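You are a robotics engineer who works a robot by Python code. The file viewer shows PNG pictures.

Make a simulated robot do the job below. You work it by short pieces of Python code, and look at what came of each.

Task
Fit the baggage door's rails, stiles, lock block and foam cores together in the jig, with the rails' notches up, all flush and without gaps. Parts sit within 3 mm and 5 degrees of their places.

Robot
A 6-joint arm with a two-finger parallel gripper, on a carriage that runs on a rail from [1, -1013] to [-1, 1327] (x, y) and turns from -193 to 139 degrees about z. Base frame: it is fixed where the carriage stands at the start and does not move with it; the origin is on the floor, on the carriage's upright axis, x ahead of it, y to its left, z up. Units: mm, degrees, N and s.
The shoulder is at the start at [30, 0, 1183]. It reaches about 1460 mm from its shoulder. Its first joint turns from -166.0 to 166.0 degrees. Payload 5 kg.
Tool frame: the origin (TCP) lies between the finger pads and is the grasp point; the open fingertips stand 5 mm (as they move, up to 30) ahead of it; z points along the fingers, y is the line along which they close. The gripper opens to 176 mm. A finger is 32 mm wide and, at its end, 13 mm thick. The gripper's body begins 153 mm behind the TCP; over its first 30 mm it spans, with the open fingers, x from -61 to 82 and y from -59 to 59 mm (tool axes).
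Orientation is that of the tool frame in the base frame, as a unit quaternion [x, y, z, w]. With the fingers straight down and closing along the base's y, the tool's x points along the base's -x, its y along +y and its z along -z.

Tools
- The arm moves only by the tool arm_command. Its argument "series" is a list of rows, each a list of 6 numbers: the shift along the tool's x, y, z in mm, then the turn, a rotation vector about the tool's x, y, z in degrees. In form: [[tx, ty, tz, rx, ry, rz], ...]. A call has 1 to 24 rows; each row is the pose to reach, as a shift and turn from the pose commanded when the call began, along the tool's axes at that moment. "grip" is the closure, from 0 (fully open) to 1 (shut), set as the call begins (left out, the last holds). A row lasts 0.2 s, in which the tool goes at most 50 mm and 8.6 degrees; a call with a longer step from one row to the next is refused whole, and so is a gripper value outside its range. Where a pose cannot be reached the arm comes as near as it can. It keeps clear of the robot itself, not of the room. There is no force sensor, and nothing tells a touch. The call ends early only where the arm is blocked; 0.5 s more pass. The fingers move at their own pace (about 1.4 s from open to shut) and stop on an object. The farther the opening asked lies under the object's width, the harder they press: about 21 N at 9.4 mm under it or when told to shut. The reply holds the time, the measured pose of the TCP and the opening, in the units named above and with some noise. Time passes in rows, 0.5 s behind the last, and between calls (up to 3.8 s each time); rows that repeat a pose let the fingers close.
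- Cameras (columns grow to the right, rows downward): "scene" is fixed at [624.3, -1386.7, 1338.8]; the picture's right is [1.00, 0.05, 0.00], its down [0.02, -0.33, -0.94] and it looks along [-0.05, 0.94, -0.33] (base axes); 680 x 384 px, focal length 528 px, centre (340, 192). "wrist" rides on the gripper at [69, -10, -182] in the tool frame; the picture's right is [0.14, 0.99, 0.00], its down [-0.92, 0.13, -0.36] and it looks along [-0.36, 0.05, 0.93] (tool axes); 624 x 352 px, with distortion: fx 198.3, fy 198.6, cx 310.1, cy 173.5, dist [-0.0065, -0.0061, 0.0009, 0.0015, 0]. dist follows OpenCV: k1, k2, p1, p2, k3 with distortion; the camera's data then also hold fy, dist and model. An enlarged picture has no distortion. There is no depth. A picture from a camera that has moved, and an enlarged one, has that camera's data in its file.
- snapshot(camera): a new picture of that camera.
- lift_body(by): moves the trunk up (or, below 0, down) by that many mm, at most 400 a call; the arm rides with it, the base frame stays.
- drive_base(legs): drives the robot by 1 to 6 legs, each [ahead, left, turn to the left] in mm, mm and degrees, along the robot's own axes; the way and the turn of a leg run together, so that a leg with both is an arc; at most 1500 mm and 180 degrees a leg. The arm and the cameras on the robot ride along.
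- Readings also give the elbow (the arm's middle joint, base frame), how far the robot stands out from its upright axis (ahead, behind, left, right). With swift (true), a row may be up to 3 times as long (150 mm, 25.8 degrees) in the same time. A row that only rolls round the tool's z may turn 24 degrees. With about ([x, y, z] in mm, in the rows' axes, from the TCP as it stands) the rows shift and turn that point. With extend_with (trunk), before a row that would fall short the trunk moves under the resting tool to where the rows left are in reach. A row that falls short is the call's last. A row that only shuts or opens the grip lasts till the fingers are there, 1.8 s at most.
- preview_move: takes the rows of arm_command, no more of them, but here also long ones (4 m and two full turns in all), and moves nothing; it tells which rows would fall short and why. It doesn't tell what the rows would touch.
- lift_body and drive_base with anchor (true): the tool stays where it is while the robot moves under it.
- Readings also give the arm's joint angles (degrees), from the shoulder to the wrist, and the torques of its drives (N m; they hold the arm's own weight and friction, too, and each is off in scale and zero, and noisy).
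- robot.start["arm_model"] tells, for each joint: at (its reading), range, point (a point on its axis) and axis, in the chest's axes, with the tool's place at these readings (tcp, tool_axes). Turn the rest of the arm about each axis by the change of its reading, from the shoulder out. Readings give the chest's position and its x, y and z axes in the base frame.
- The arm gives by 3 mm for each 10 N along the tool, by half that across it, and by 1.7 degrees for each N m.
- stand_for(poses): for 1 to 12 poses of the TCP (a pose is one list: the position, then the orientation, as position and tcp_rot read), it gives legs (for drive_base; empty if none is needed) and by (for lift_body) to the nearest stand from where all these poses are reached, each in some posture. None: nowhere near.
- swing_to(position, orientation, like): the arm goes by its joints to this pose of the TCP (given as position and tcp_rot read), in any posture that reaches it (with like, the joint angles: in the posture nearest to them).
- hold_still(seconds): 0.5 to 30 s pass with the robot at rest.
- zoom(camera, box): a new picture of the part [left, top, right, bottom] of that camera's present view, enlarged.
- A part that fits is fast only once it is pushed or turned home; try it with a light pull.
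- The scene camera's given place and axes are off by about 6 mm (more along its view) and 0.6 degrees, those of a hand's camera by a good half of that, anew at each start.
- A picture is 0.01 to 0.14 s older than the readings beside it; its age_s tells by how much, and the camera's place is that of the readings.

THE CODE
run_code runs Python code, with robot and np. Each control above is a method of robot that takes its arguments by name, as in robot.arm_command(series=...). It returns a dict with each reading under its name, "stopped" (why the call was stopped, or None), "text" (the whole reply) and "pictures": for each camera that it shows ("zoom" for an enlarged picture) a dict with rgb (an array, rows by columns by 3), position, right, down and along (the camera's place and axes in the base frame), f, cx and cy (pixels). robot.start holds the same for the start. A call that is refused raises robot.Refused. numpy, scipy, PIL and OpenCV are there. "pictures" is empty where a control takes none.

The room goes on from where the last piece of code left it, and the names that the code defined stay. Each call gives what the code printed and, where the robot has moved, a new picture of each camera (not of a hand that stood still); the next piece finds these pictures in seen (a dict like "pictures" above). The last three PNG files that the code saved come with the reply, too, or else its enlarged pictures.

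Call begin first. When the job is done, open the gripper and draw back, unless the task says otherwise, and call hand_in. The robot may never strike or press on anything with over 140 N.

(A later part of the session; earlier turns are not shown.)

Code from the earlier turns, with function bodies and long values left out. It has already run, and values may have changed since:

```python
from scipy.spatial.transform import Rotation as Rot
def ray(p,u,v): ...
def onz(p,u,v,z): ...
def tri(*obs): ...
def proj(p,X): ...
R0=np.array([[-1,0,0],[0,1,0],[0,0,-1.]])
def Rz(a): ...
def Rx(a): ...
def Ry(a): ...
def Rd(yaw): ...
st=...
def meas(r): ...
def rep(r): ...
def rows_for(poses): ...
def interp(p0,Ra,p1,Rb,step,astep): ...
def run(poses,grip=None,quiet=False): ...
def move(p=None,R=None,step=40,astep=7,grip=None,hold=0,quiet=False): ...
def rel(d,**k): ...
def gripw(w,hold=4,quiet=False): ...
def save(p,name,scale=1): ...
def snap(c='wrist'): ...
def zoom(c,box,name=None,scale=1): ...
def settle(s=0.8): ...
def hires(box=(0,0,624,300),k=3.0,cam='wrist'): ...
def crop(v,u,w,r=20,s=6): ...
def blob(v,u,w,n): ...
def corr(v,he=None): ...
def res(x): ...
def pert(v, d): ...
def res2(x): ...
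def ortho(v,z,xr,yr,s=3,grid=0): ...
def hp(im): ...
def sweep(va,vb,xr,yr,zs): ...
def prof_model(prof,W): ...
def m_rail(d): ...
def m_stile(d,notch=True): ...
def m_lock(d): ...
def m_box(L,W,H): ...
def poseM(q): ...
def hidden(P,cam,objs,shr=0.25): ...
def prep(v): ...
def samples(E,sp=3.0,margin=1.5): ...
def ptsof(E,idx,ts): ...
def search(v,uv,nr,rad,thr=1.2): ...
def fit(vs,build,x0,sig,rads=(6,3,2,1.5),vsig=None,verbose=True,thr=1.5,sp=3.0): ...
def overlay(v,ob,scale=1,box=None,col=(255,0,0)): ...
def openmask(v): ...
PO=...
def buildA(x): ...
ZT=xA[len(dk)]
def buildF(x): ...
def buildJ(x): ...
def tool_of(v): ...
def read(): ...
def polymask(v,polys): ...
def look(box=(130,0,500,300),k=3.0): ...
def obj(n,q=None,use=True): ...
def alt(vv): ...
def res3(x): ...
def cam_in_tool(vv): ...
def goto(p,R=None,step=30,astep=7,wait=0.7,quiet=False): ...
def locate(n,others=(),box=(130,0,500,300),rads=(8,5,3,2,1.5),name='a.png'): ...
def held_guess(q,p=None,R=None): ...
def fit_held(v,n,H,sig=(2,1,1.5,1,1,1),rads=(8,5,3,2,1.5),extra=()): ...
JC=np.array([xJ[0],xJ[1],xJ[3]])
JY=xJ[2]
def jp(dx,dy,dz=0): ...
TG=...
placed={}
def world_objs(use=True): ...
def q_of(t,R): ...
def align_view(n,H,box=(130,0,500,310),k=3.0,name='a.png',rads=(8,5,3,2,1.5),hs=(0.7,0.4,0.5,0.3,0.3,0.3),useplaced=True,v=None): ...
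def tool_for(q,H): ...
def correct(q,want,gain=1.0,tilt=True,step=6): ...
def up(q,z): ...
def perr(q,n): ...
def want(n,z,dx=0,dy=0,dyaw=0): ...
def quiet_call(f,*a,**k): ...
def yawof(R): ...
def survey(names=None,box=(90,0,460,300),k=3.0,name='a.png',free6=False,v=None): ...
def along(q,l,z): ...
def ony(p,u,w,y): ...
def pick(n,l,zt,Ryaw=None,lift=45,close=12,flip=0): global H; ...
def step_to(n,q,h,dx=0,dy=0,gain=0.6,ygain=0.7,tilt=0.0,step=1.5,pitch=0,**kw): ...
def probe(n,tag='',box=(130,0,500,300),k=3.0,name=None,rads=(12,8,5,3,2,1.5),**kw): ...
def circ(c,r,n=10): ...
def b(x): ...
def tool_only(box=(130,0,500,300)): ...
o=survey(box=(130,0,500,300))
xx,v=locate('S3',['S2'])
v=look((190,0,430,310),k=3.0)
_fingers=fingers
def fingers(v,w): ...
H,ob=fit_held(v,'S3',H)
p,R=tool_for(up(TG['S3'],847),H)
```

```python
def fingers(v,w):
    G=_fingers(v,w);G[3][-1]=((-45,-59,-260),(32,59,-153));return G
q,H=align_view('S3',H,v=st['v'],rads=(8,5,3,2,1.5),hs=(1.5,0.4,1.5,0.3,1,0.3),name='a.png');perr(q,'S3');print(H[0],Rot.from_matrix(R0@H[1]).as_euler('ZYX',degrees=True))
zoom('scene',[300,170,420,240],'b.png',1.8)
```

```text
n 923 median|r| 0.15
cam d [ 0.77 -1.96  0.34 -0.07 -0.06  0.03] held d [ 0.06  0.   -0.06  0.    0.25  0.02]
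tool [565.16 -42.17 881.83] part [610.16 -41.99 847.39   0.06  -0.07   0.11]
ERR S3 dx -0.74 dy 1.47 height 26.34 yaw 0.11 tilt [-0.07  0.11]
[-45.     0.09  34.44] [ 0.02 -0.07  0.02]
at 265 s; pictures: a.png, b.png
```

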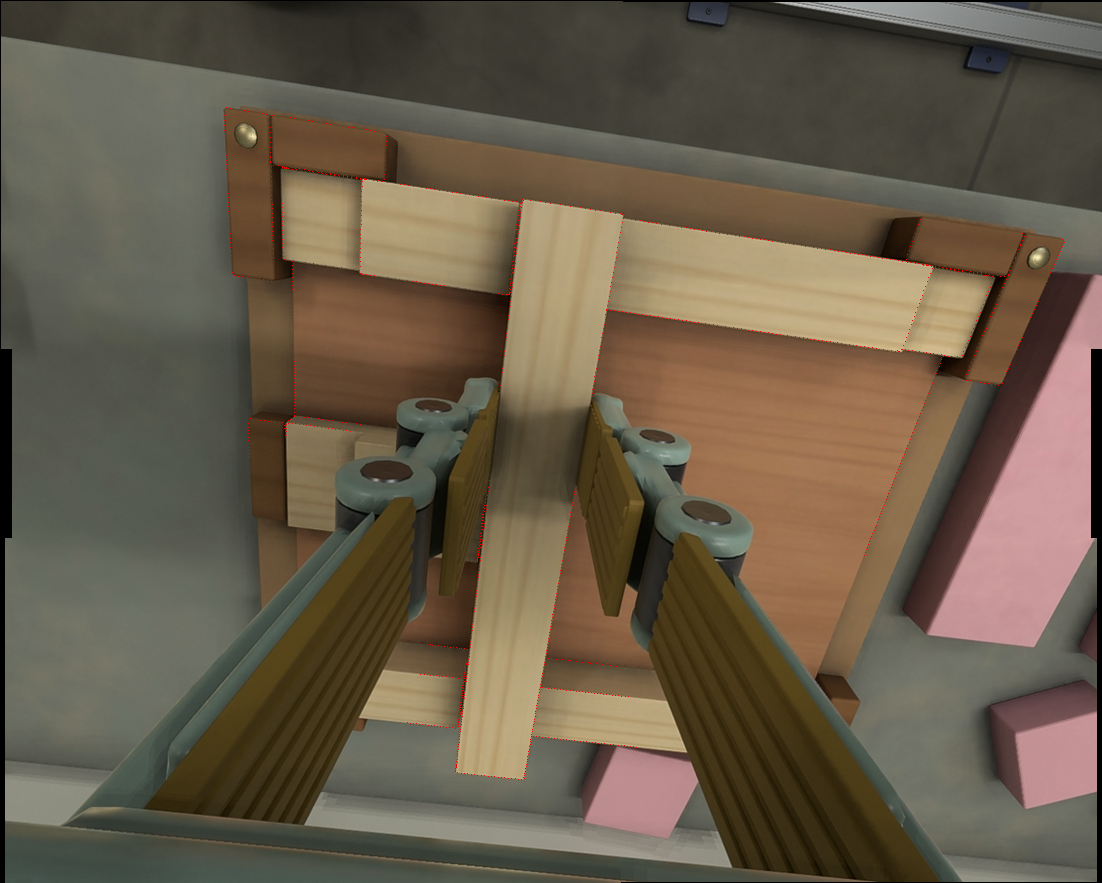

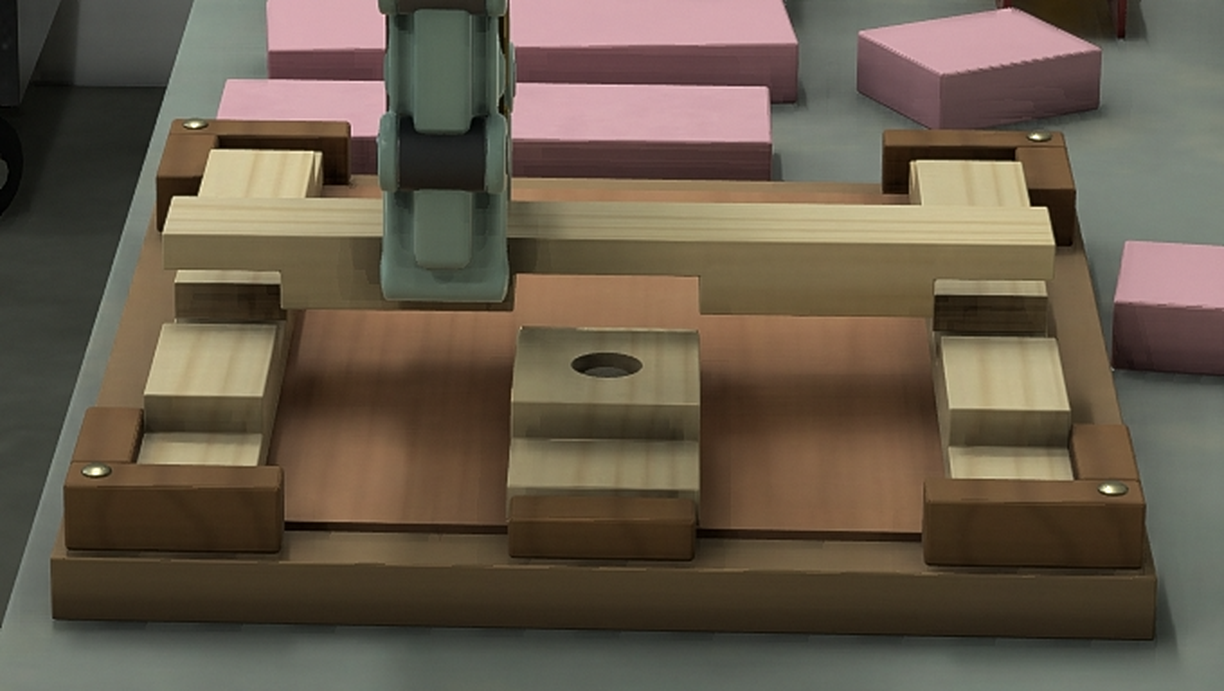

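```python
B=(130,20,500,320)
q=step_to('S3',q,23.5,dx=0.05,gain=0.7,box=B)
q=step_to('S3',q,22,dx=0.05,gain=0.5,box=B)
def good(q,n,tx=0.35,ty=0.3,ta=0.1,dx=0,dy=0):
    e=q[:4]-np.array(TG[n]);return abs(e[0]-dx)<tx and abs(e[1]-dy)<ty and abs((e[3]+90)%180-90)<ta
if good(q,'S3',0.9,0.9,0.3):
    for h in(17,14.5,13): q=step_to('S3',q,h,dx=0.05,gain=0.4,box=B,step=1)
save(overlay(st['v'],st['ob']),'a.png');zoom('scene',[300,170,420,240],'b.png',1.8)
```

```text
cmd [566.53 -44.62 879.58] -0.09 tool-cmd [-1.17  1.36 -0.5 ] [ 0.16 -0.02  0.15] H [-44.99   0.09  34.4 ] [ 0.01 -0.06  0.03]
ERR S3 dx -0.54 dy 0.42 height 23.65 yaw 0.11 tilt [-0.08  0.19]
 cmd [566.82 -44.77 877.94] -0.17 tool-cmd [-1.29  1.75 -0.46] [ 0.11 -0.    0.22] H [-44.99   0.08  34.36] [ 0.01 -0.04  0.04]
ERR S3 dx -0.37 dy 0.61 height 22.07 yaw 0.10 tilt [-0.04  0.15]
 cmd [566.99 -44.96 872.87] -0.24 tool-cmd [-0.89  1.39 -0.19] [0.09 0.01 0.29] H [-45.     0.09  34.4 ] [-0.   -0.06  0.03]
ERR S3 dx 0.19 dy 0.06 height 17.22 yaw 0.09 tilt [-0.05  0.12]
 cmd [566.93 -44.94 870.15] -0.31 tool-cmd [-0.72  1.36 -0.19] [ 0.13 -0.01  0.37] H [-45.     0.07  34.38] [-0.01 -0.05  0.04]
ERR S3 dx 0.32 dy 0.08 height 14.53 yaw 0.10 tilt [-0.05  0.17]
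 cmd [566.83 -44.91 868.62] -0.38 tool-cmd [-0.61  1.31  0.11] [ 0.14 -0.01  0.44] H [-44.99   0.07  34.37] [-0.01 -0.03  0.05]
ERR S3 dx 0.32 dy 0.06 height 13.32 yaw 0.10 tilt [-0.05  0.19]
at 273 s; pictures: scene, wrist, a.png, b.png
```

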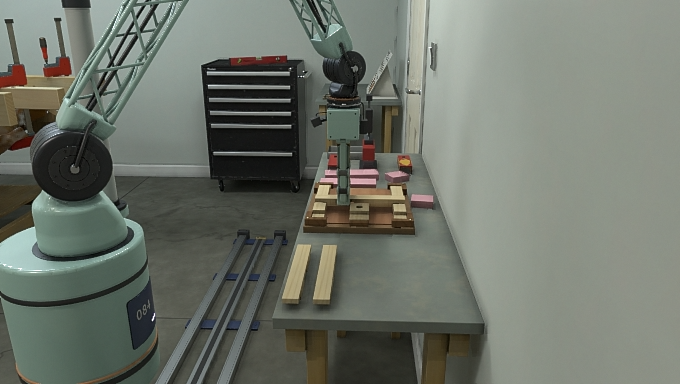

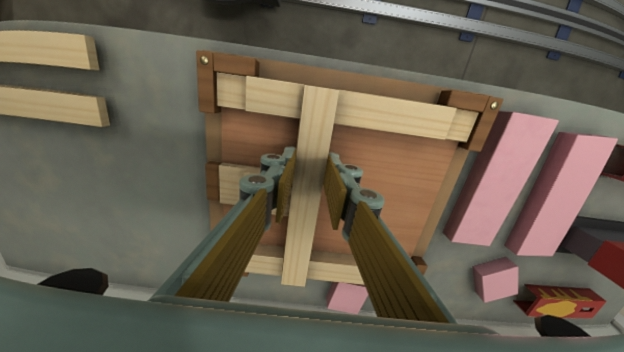

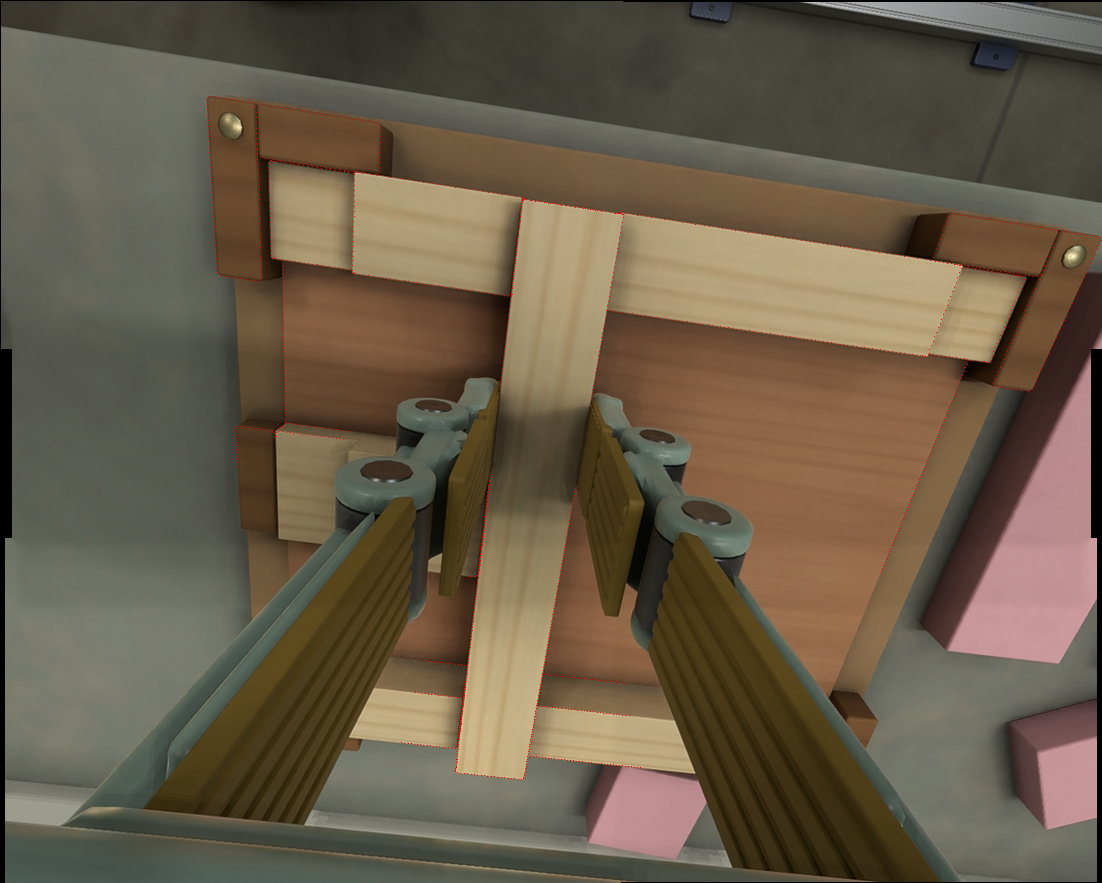

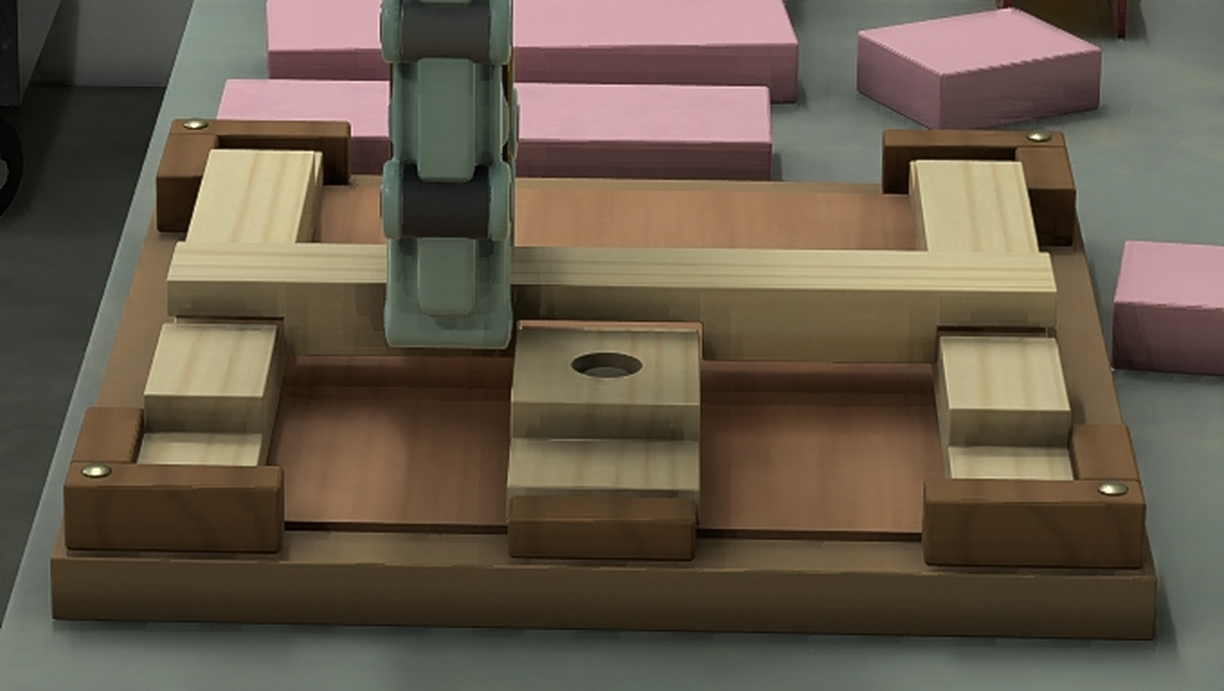

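```python
goto(st['p']+[-0.15,0,-1.2],Rz(0.12)@st['R'],step=1,quiet=True);q=probe('S3',box=B)
if good(q,'S3',0.45,0.3,0.14,dx=0.08):
    goto(st['p']+[0,0,-3.5],step=1,quiet=True);q=probe('S3',box=B)
print(st['last']['joint torques'])
save(overlay(st['v'],st['ob']),'a.png');zoom('scene',[300,170,420,240],'b.png',1.8)
```

```text
cmd [566.68 -44.91 867.42] -0.26 tool-cmd [-1.    1.23 -0.4 ] [ 0.13 -0.    0.32] H [-44.99   0.07  34.36] [-0.01 -0.04  0.06]
ERR S3 dx -0.23 dy -0.03 height 11.61 yaw 0.10 tilt [-0.04  0.19]
 cmd [566.68 -44.91 863.92] -0.26 tool-cmd [-0.91  1.19 -0.95] [ 0.16 -0.01  0.31] H [-44.99   0.06  34.36] [-0.02 -0.05  0.06]
ERR S3 dx -0.13 dy -0.06 height 7.56 yaw 0.08 tilt [-0.06  0.23]
[-0.12, -53.36, 0.79, -11.26, 0.15, 0.31, 0.37]
at 276 s; pictures: scene, wrist, a.png, b.png
```

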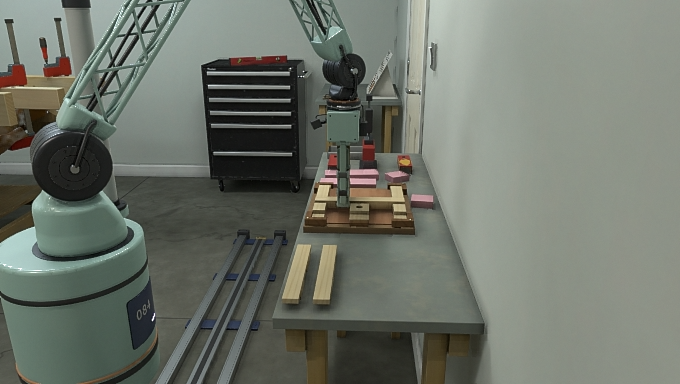

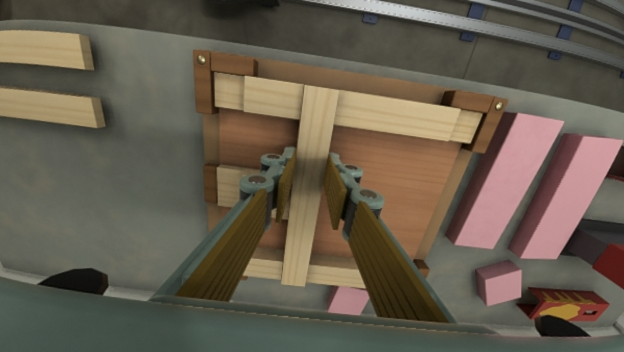

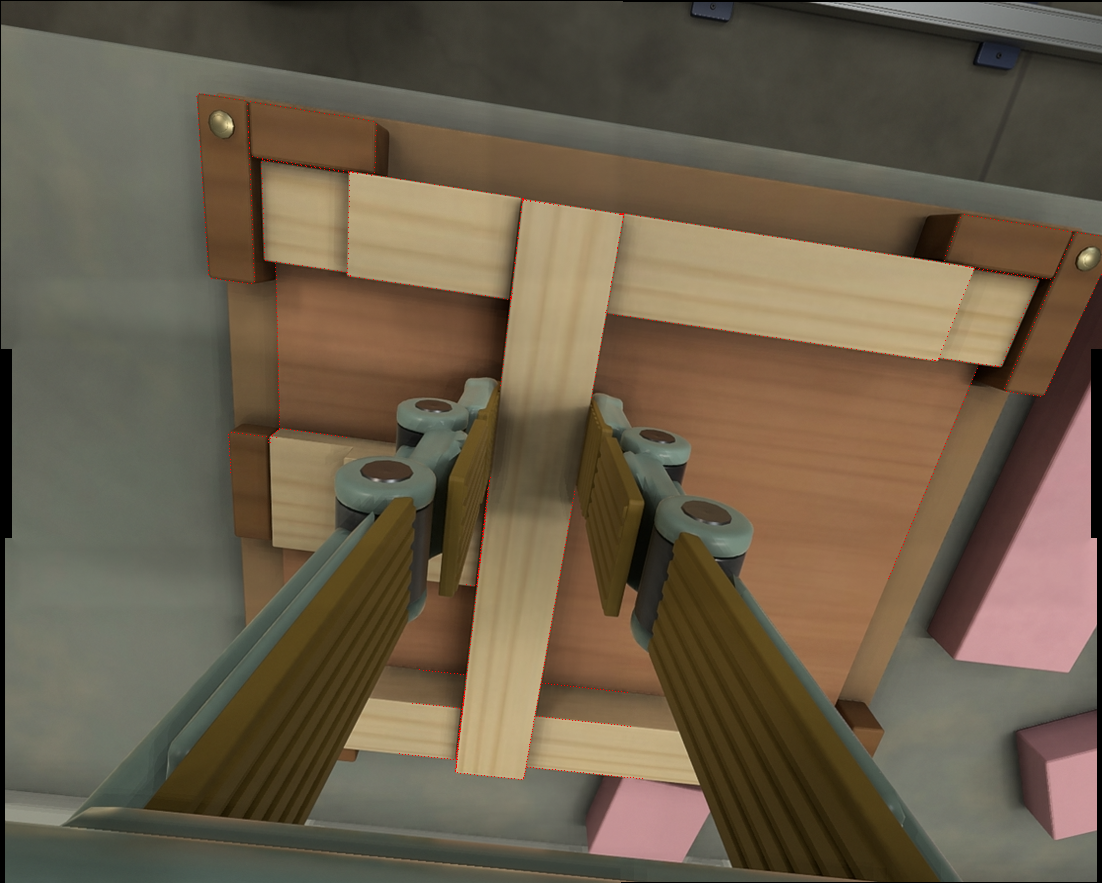

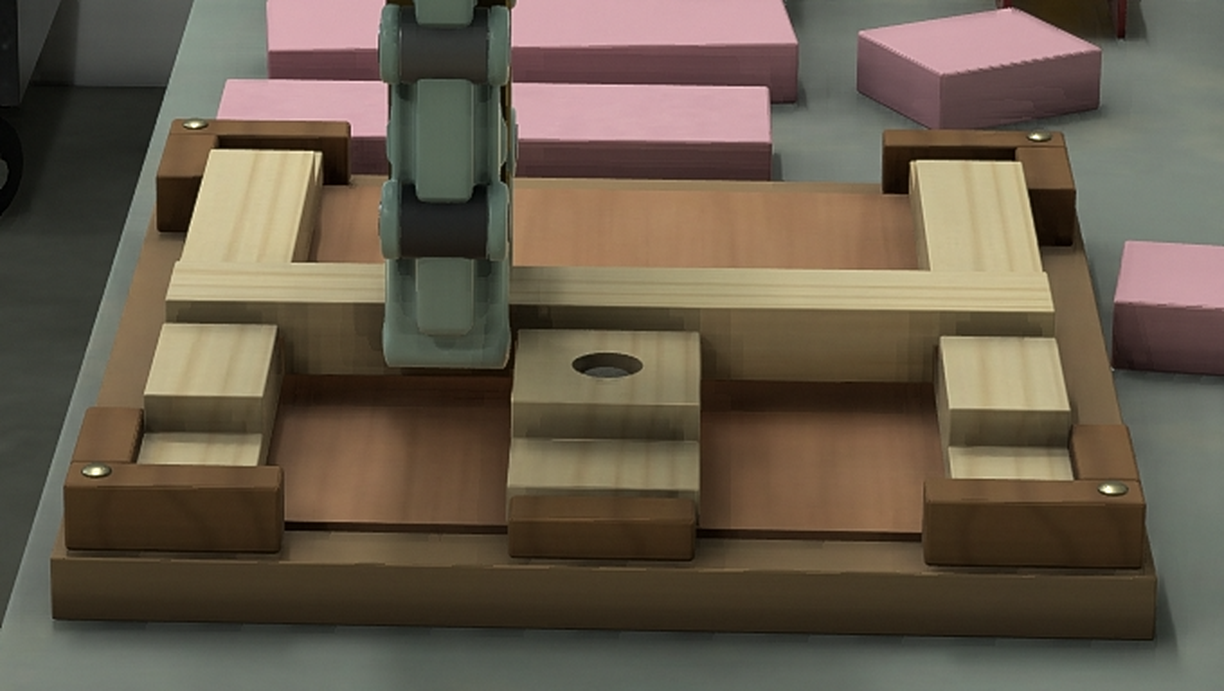

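```python
q=step_to('S3',q,2.5,dx=0.05,gain=0.2,ygain=0,box=B,step=1)
q=step_to('S3',q,-0.6,dx=0.05,gain=0.2,ygain=0,box=B,step=1)
print(st['last']['joint torques'])
if q[2]-JC[2]<1.6:
    gripw(44,hold=4,quiet=True);goto(st['p']+[0,0,70],step=10,quiet=True)
    placed['S3']=[q[0],q[1],JC[2],q[3]]
zoom('scene',[300,170,420,240],'b.png',1.8)
```

```text
cmd [566.71 -44.9  858.86] -0.26 tool-cmd [-0.45  1.5  -0.53] [-0.03  0.05  0.25] H [-44.67   0.07  34.34] [-0.04 -0.16  0.04]
ERR S3 dx 0.00 dy 0.10 height 2.90 yaw 0.00 tilt [-0.11  0.01]
 cmd [566.72 -44.92 855.36] -0.26 tool-cmd [-0.79  1.45  0.59] [0.3  0.01 0.25] H [-44.92   0.05  34.51] [-0.05 -0.06  0.04]
ERR S3 dx -0.06 dy 0.22 height 0.38 yaw -0.01 tilt [-0.04  0.35]
[-1.43, -49.61, 0.42, -9.13, 0.35, 0.58, 0.36]
at 284 s; pictures: scene, wrist, b.png
```

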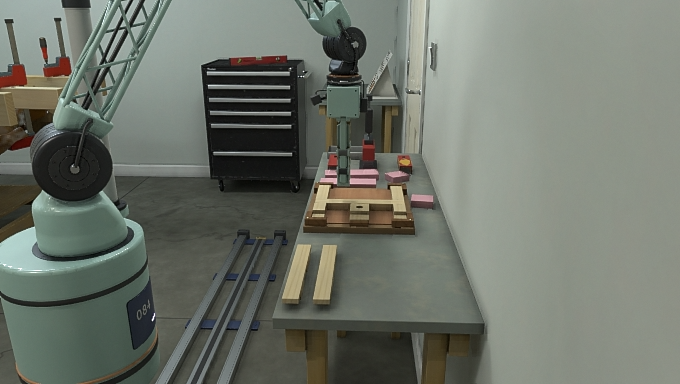

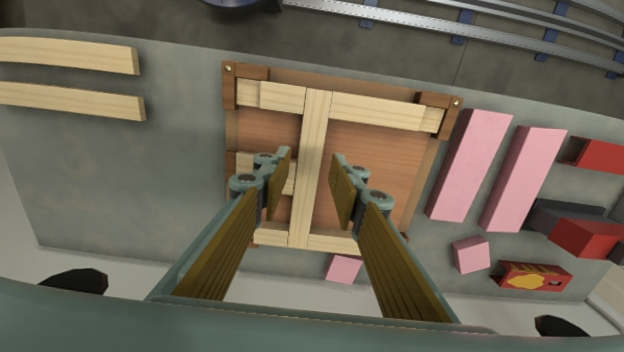

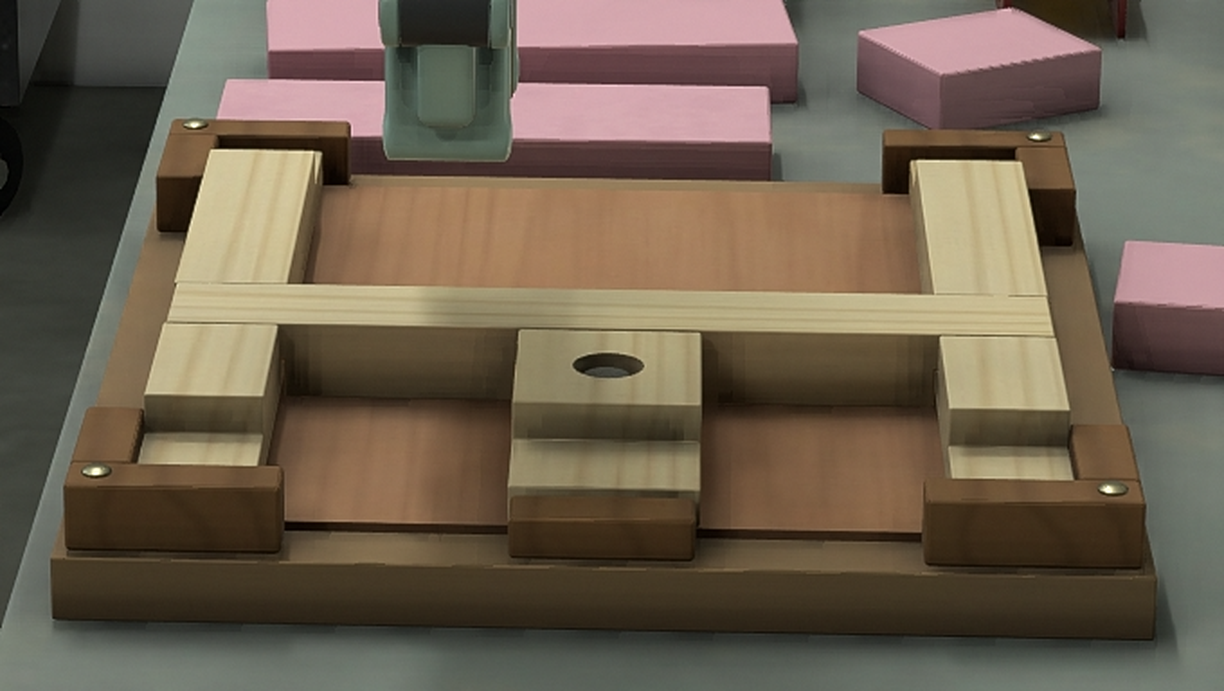

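```python
gripw(41,hold=3,quiet=True)
move([560,-300,930],Rd(60),step=30,quiet=True)
move(along(PO['S2'],0,920),Rd(PO['S2'][3]),step=30,quiet=True)
goto(along(PO['S2'],0,862),step=12);print(st['last']['joint angles'],st['last']['grip_width'])
xx,v=locate('S2',['S1']);PO['S2']=list(xx)
```

```text
t 290.9 pos [ 546.1 -405.5  862.8] err [0.45 1.02 0.8 ] rerr [-0.08, -0.08, 0.33] w 41.2 stop None
[0.5, 24.9, 0.0, 135.5, -0.2, 19.6, -90.3] 41.2
n 176 median|r| 0.13
S2 now [ 545.11 -406.86  800.88   89.79] was [ 545.65 -406.52  800.8    89.99] sd [0.03 0.08 0.18 0.02]
at 291 s; pictures: scene, wrist, a.png
```

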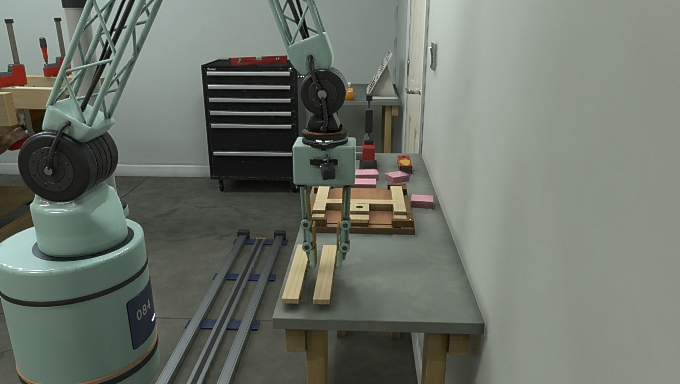

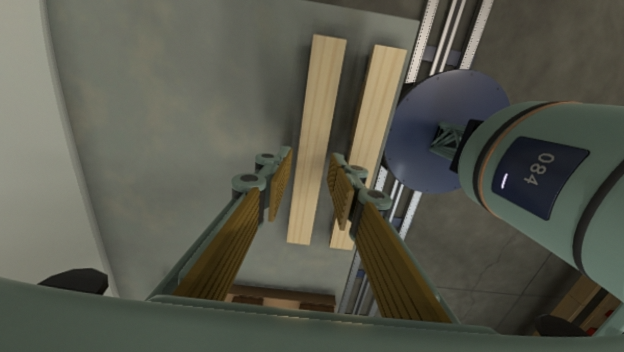

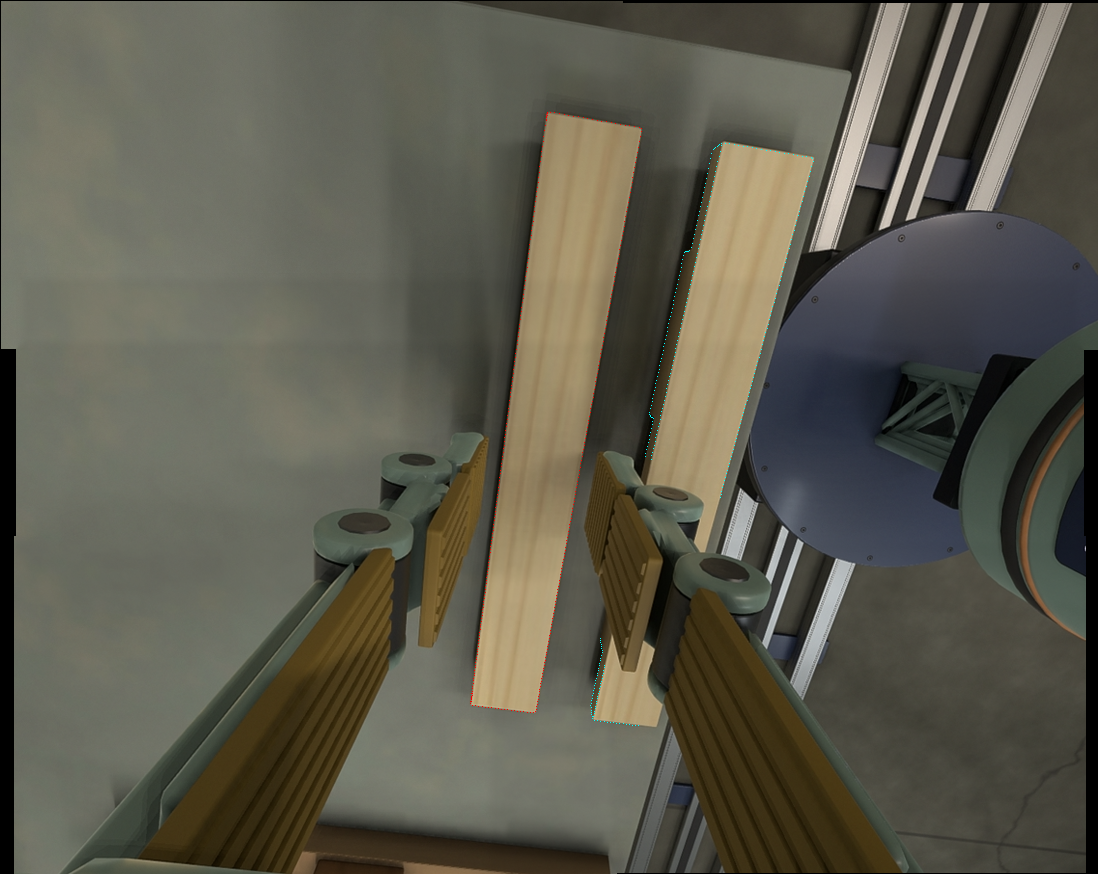

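```python
PO['S2']=[545.4,-406.7,ZT,89.85]
pick('S2',0,834.8,lift=75)
move([590,-380,915],Rd(70),step=20,astep=5,quiet=True)
move([611,-290,915],Rd(0),step=20,astep=5,quiet=True);settle(0.7)
zoom('scene',[300,170,420,250],'c.png',1.5)
TG['S2']=[*jp(0,120.22),JY];TG['S2'][2]=JC[2]
p,R=tool_for(up(TG['S2'],875),H);move(p,Rd(yawof(R)),step=30,quiet=True)
p,R=tool_for(up(TG['S2'],848),H);goto(p+[0.7,-1.5,0],Rd(yawof(R)),step=8)
B=(90,0,460,300);q=probe('S2',box=B,name='a.png',hs=(1.5,0.4,1.5,0.3,1,0.3))
```

```text
width 32.1
n 246 median|r| 0.18
held d [-0.19  0.05  0.83 -0.42  0.16  0.03] sd [0.09 0.22 0.17 0.62 0.14 0.02]
H [-0.19  0.05 34.83] [ 0.03  0.16 -0.42] w 32.1
t 307.7 pos [609.6 107.8 882.8] err [-1.83  1.19 -0.03] rerr [0.0, -0.0, 0.31] w 32.1 stop None
 cmd [611.43 106.61 882.83] -0.08 tool-cmd [-1.33  0.89 -0.46] [-0.07 -0.12  0.42] H [-0.13 -0.04 34.67] [-0.02  0.22 -0.3 ]
ERR S2 dx -0.72 dy -0.99 height 26.65 yaw 0.37 tilt [ 0.1  -0.37]
at 308 s; pictures: scene, wrist, b.png, c.png, a.png
```

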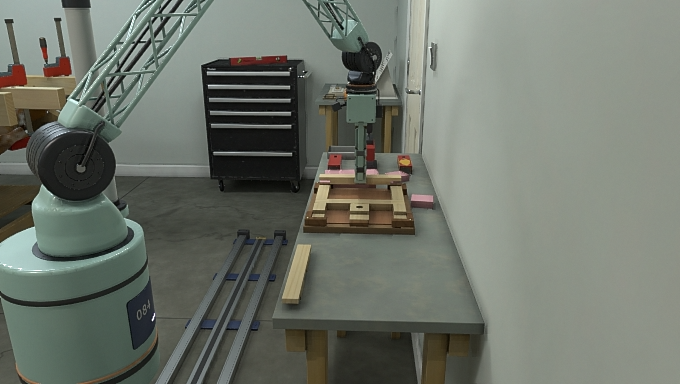

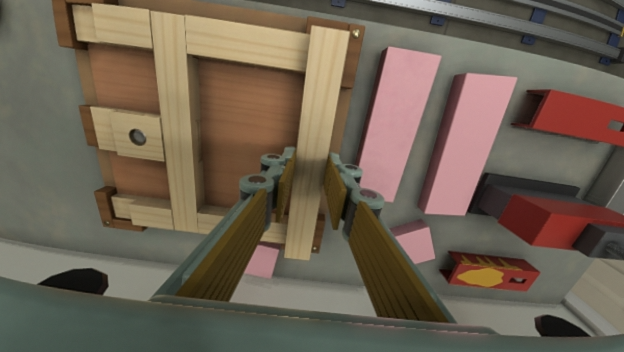

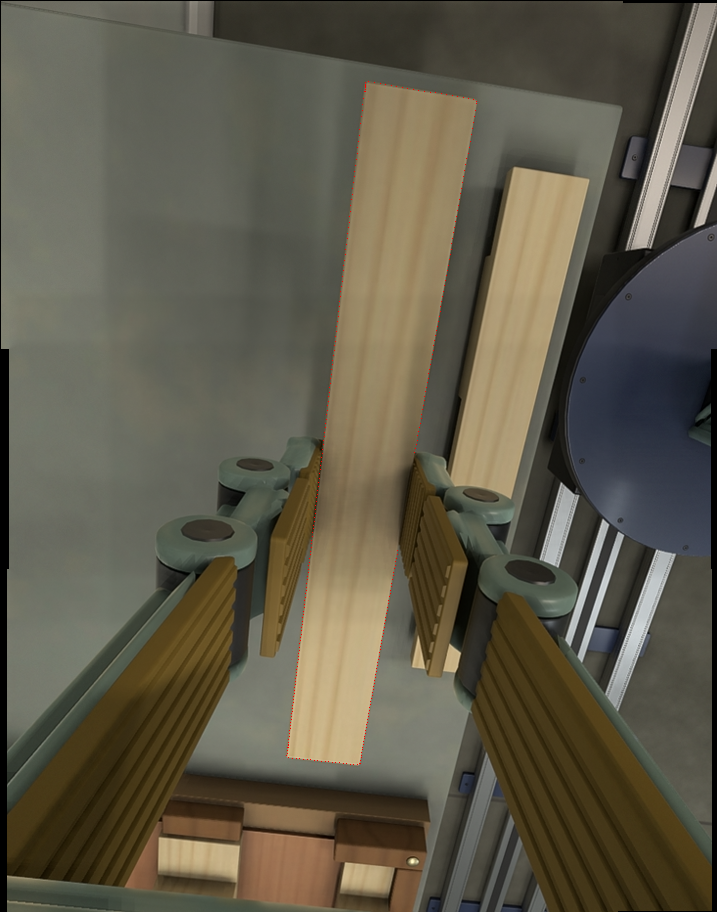

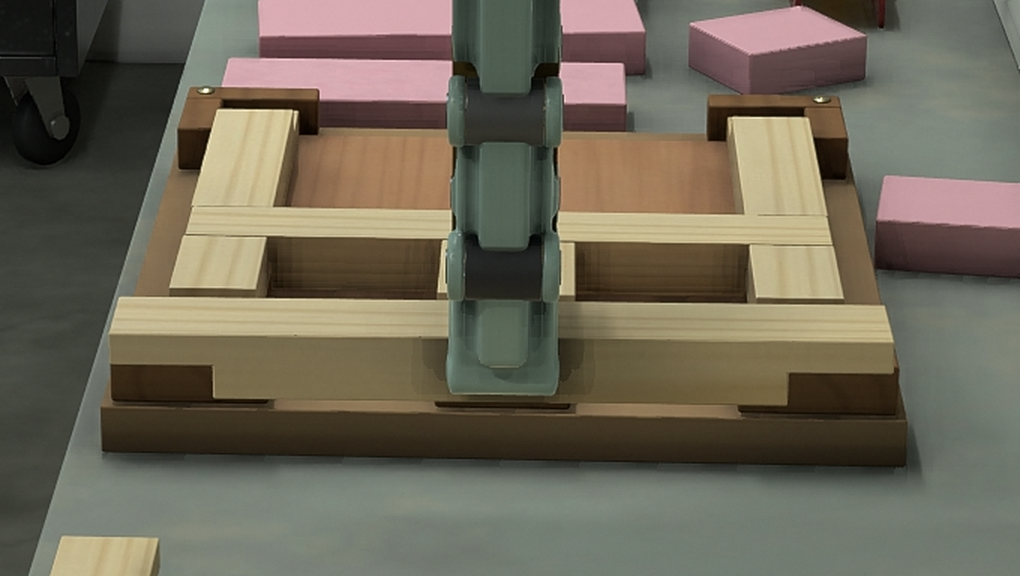

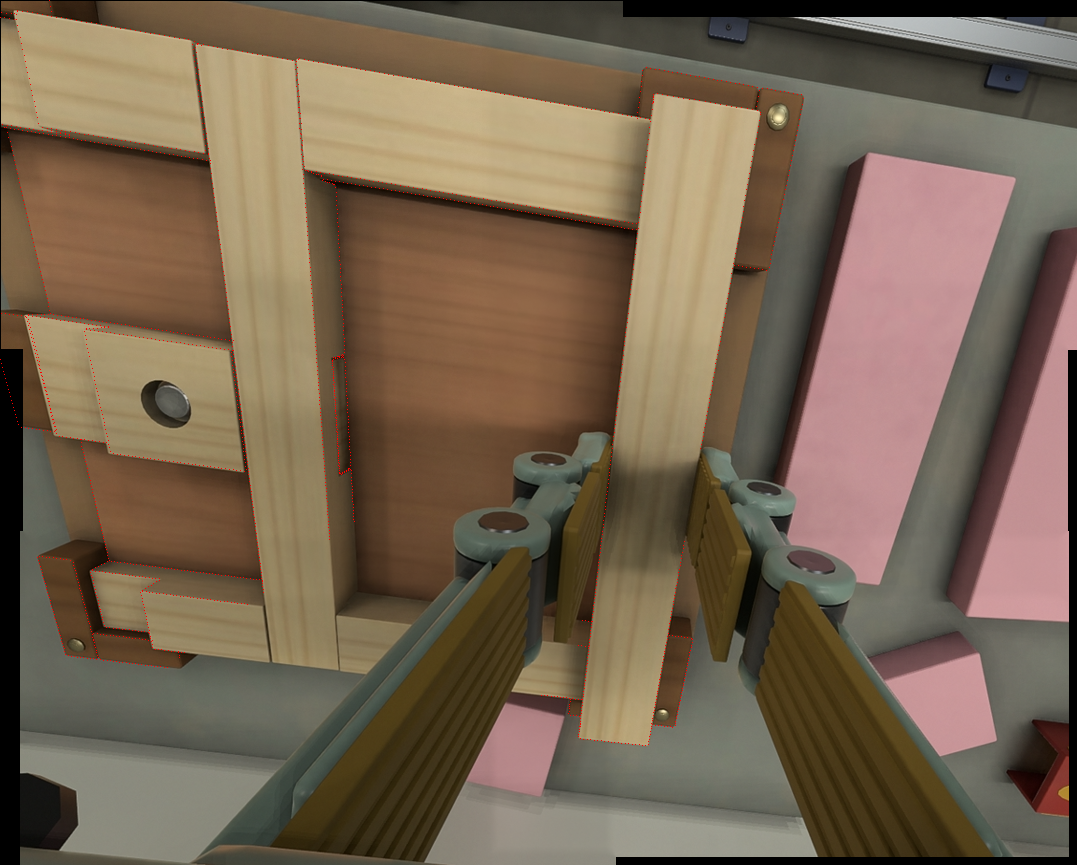

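```python
q=step_to('S2',q,23.5,dy=-0.6,gain=0.6,ygain=0.9,tilt=0.5,box=B)
q=step_to('S2',q,21.8,dy=-0.6,gain=0.5,ygain=0.7,box=B)
if good(q,'S2',0.9,0.7,0.25,dy=-0.6):
    q=step_to('S2',q,18.5,dy=-0.6,gain=0.4,box=B,step=1)
    if q[1]-TG['S2'][1]<0.1 and good(q,'S2',0.9,1.0,0.15,dy=-0.6):
        q=step_to('S2',q,13.5,dy=-0.5,gain=0.3,box=B,step=1)
save(overlay(st['v'],st['ob']),'a.png')
```

```text
cmd [611.83 106.74 879.68] -0.41 tool-cmd [-0.89  0.76 -0.77] [-0.27 -0.06  0.25] H [-0.12 -0.02 34.67] [-0.02  0.22 -0.22]
ERR S2 dx 0.11 dy -0.99 height 23.19 yaw -0.14 tilt [ 0.11 -0.3 ]
 cmd [611.78 106.93 878.29] -0.31 tool-cmd [-0.9   1.54 -0.58] [-0.26 -0.07  0.16] H [-0.12  0.01 34.67] [-0.03  0.22 -0.14]
ERR S2 dx 0.05 dy 0.03 height 21.99 yaw -0.14 tilt [ 0.1  -0.21]
 cmd [611.76 106.68 874.8 ] -0.22 tool-cmd [-0.83  1.76 -0.54] [-0.27 -0.06  0.06] H [-0.12  0.02 34.65] [-0.03  0.22 -0.08]
ERR S2 dx 0.10 dy 0.00 height 18.56 yaw -0.14 tilt [ 0.1  -0.16]
 cmd [611.73 106.53 869.74] -0.12 tool-cmd [-0.6   0.93 -1.01] [-0.26 -0.08 -0.04] H [-0.13  0.04 34.65] [-0.03  0.23 -0.02]
ERR S2 dx 0.32 dy -0.95 height 13.03 yaw -0.14 tilt [ 0.11 -0.09]
at 315 s; pictures: scene, wrist, a.png
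```

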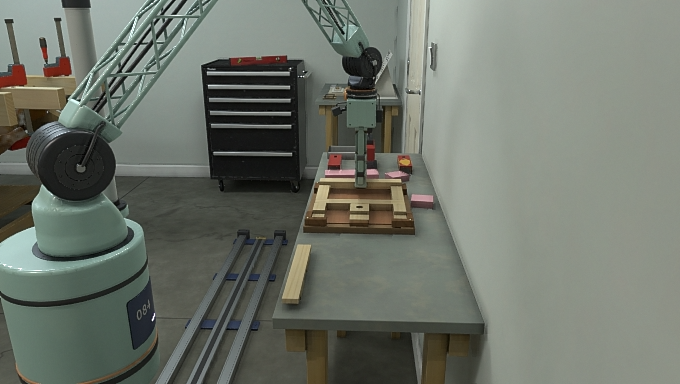

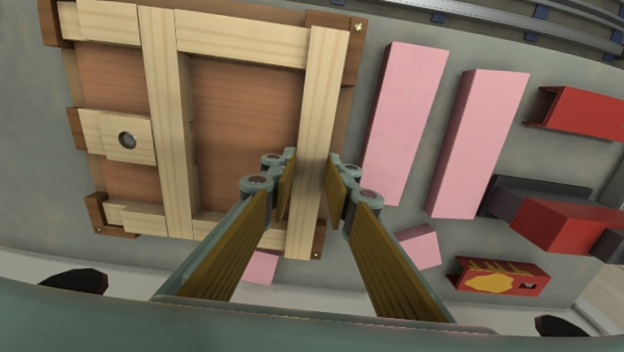

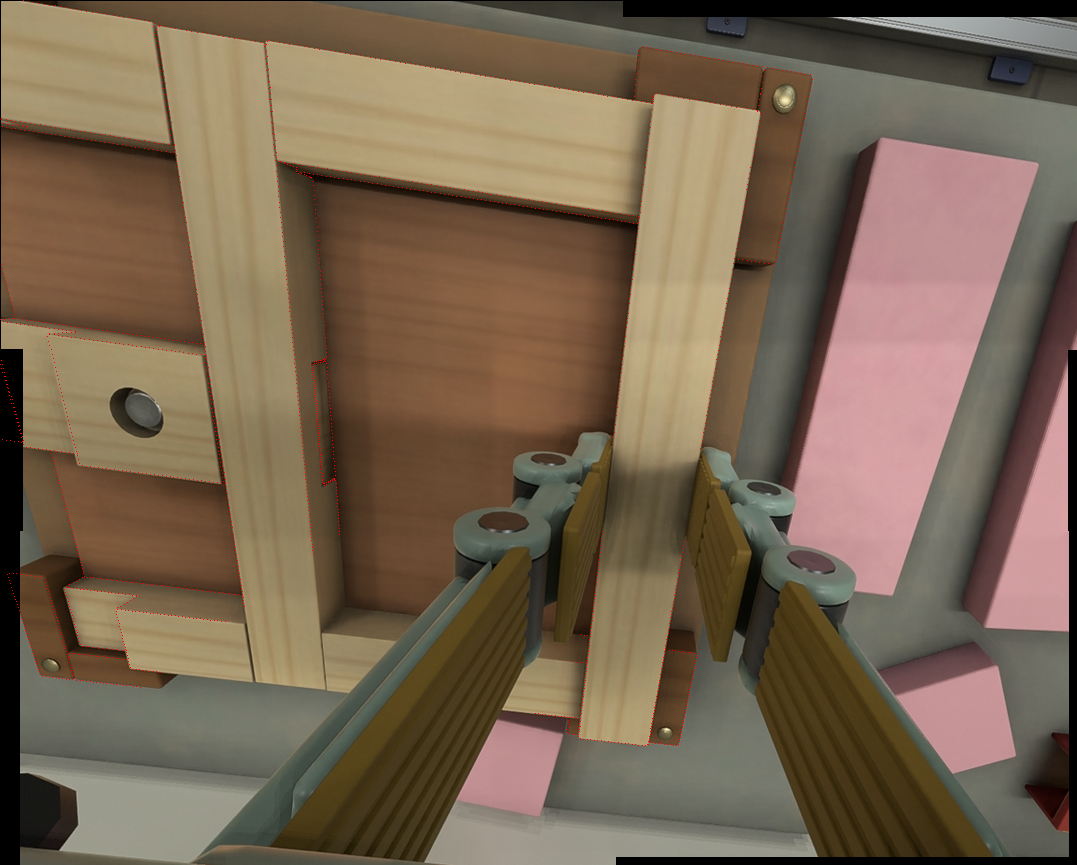

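```python
goto(st['p']+[-0.15,1.1,-0.3],step=0.6,quiet=True);q=probe('S2',box=B,name='a.png');print(st['last']['joint torques'])
```

```text
cmd [611.58 107.63 869.44] -0.12 tool-cmd [-0.5   1.01 -0.96] [-0.33 -0.08  0.09] H [-0.14  0.06 34.65] [-0.03  0.24  0.04]
ERR S2 dx 0.28 dy 0.20 height 12.79 yaw -0.01 tilt [ 0.11 -0.11]
[-1.19, -64.02, 1.05, -14.04, 0.48, -0.07, 0.52]
at 316 s; pictures: scene, wrist, a.png
```

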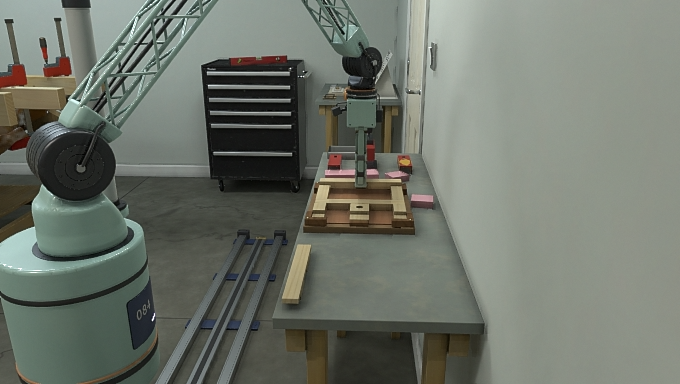

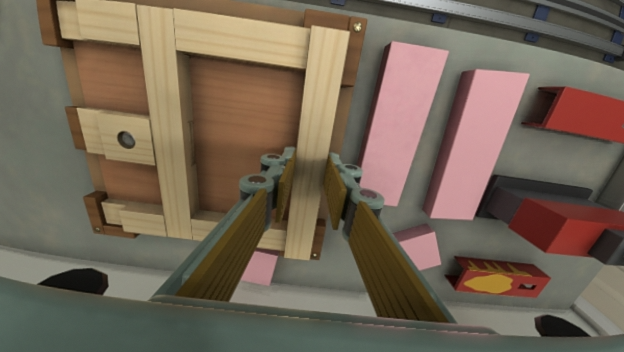

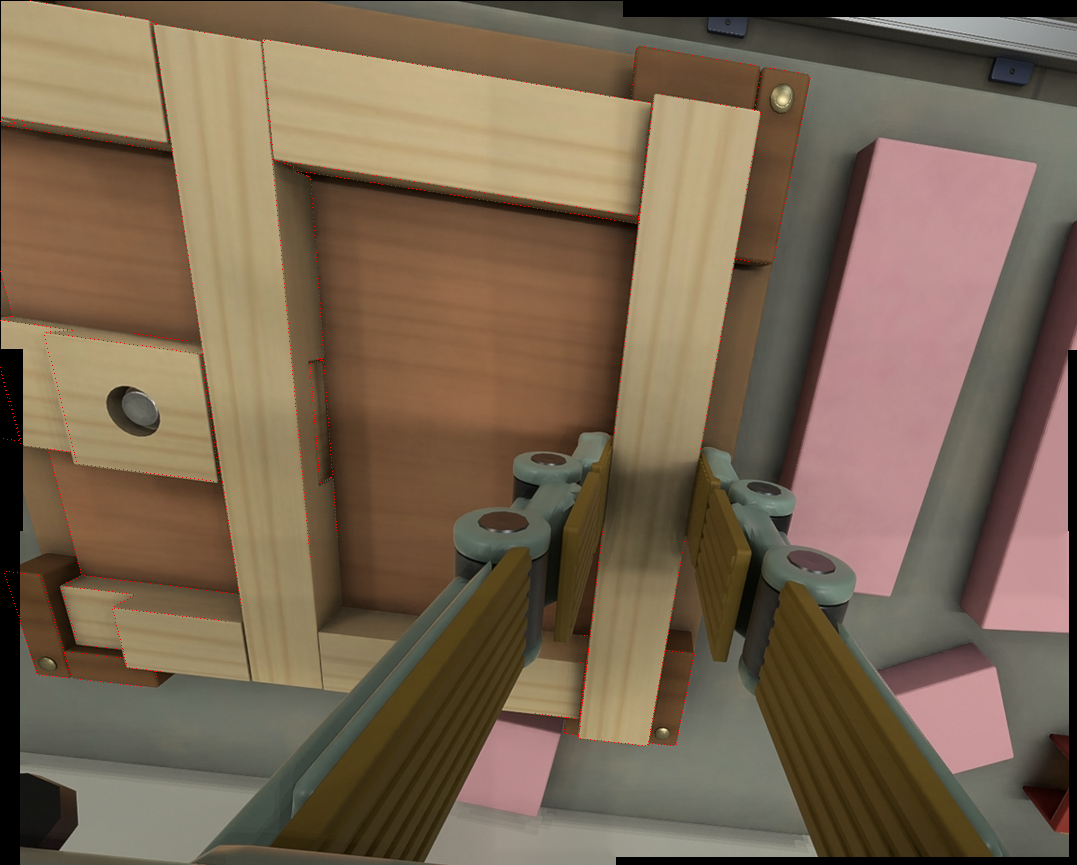

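```python
goto(st['p']+[-0.15,0,-4.8],step=1,quiet=True);q=probe('S2',box=B);print(st['last']['joint torques'])
if q[2]-JC[2]<9 and abs(q[0]-TG['S2'][0])<0.45:
    goto(st['p']+[0,-0.1,-4.5],step=1,quiet=True);q=probe('S2',box=B);print(st['last']['joint torques'])
save(overlay(st['v'],st['ob']),'a.png')
```

```text
cmd [611.43 107.63 864.64] -0.12 tool-cmd [-1.33  0.91 -1.2 ] [-0.29 -0.12  0.07] H [-0.15  0.09 34.59] [-0.05  0.2   0.08]
ERR S2 dx -0.67 dy 0.16 height 7.80 yaw -0.05 tilt [ 0.04 -0.02]
[-0.28, -63.82, 1.4, -14.84, 0.47, 0.19, 0.44]
at 318 s; pictures: scene, wrist, a.png
```

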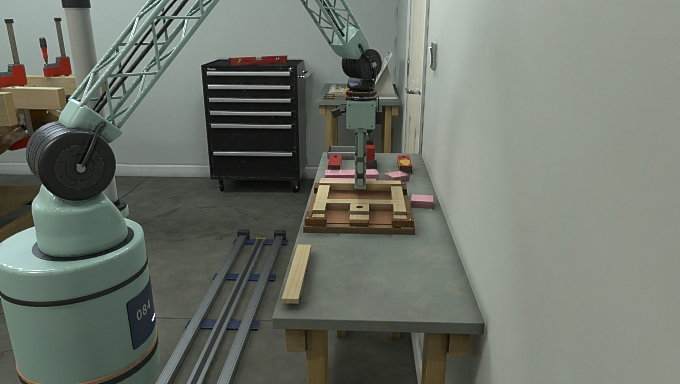

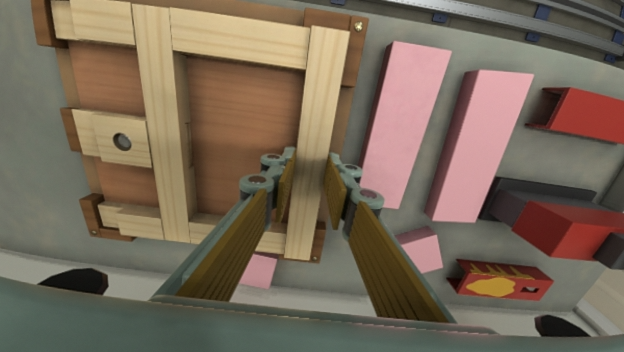

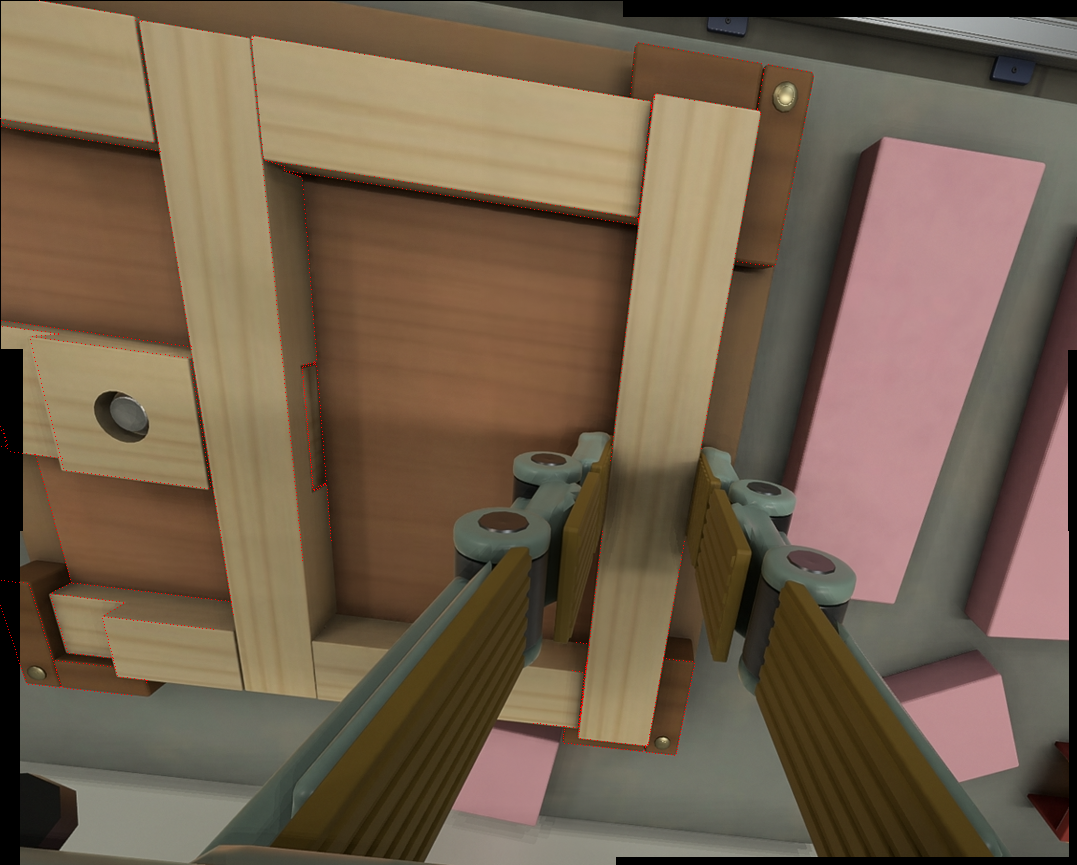

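```python
for i in range(4):
    ex=q[0]-TG['S2'][0]
    if abs(ex)<0.4: break
    goto(st['p']+[-0.55*ex,0,-0.1],step=1,quiet=True);q=probe('S2',box=B)
if abs(q[0]-TG['S2'][0])<0.45:
    goto(st['p']+[0,0,-3.8],step=1,quiet=True);q=probe('S2',box=B);print(st['last']['joint torques'])
save(overlay(st['v'],st['ob']),'a.png')
```

```text
cmd [611.8  107.63 864.54] -0.12 tool-cmd [-0.66  0.85 -0.26] [-0.27 -0.08  0.04] H [-0.16  0.1  34.59] [-0.05  0.2   0.12]
ERR S2 dx 0.35 dy 0.12 height 8.64 yaw -0.08 tilt [0.07 0.04]
 cmd [611.8  107.63 860.74] -0.12 tool-cmd [-0.59  0.79 -0.55] [-0.26 -0.09  0.  ] H [-0.15  0.12 34.61] [-0.05  0.18  0.15]
ERR S2 dx 0.42 dy 0.08 height 4.53 yaw -0.12 tilt [0.05 0.08]
[-0.05, -64.7, 1.25, -14.52, 0.29, 0.24, 0.47]
at 321 s; pictures: scene, wrist, a.png
```

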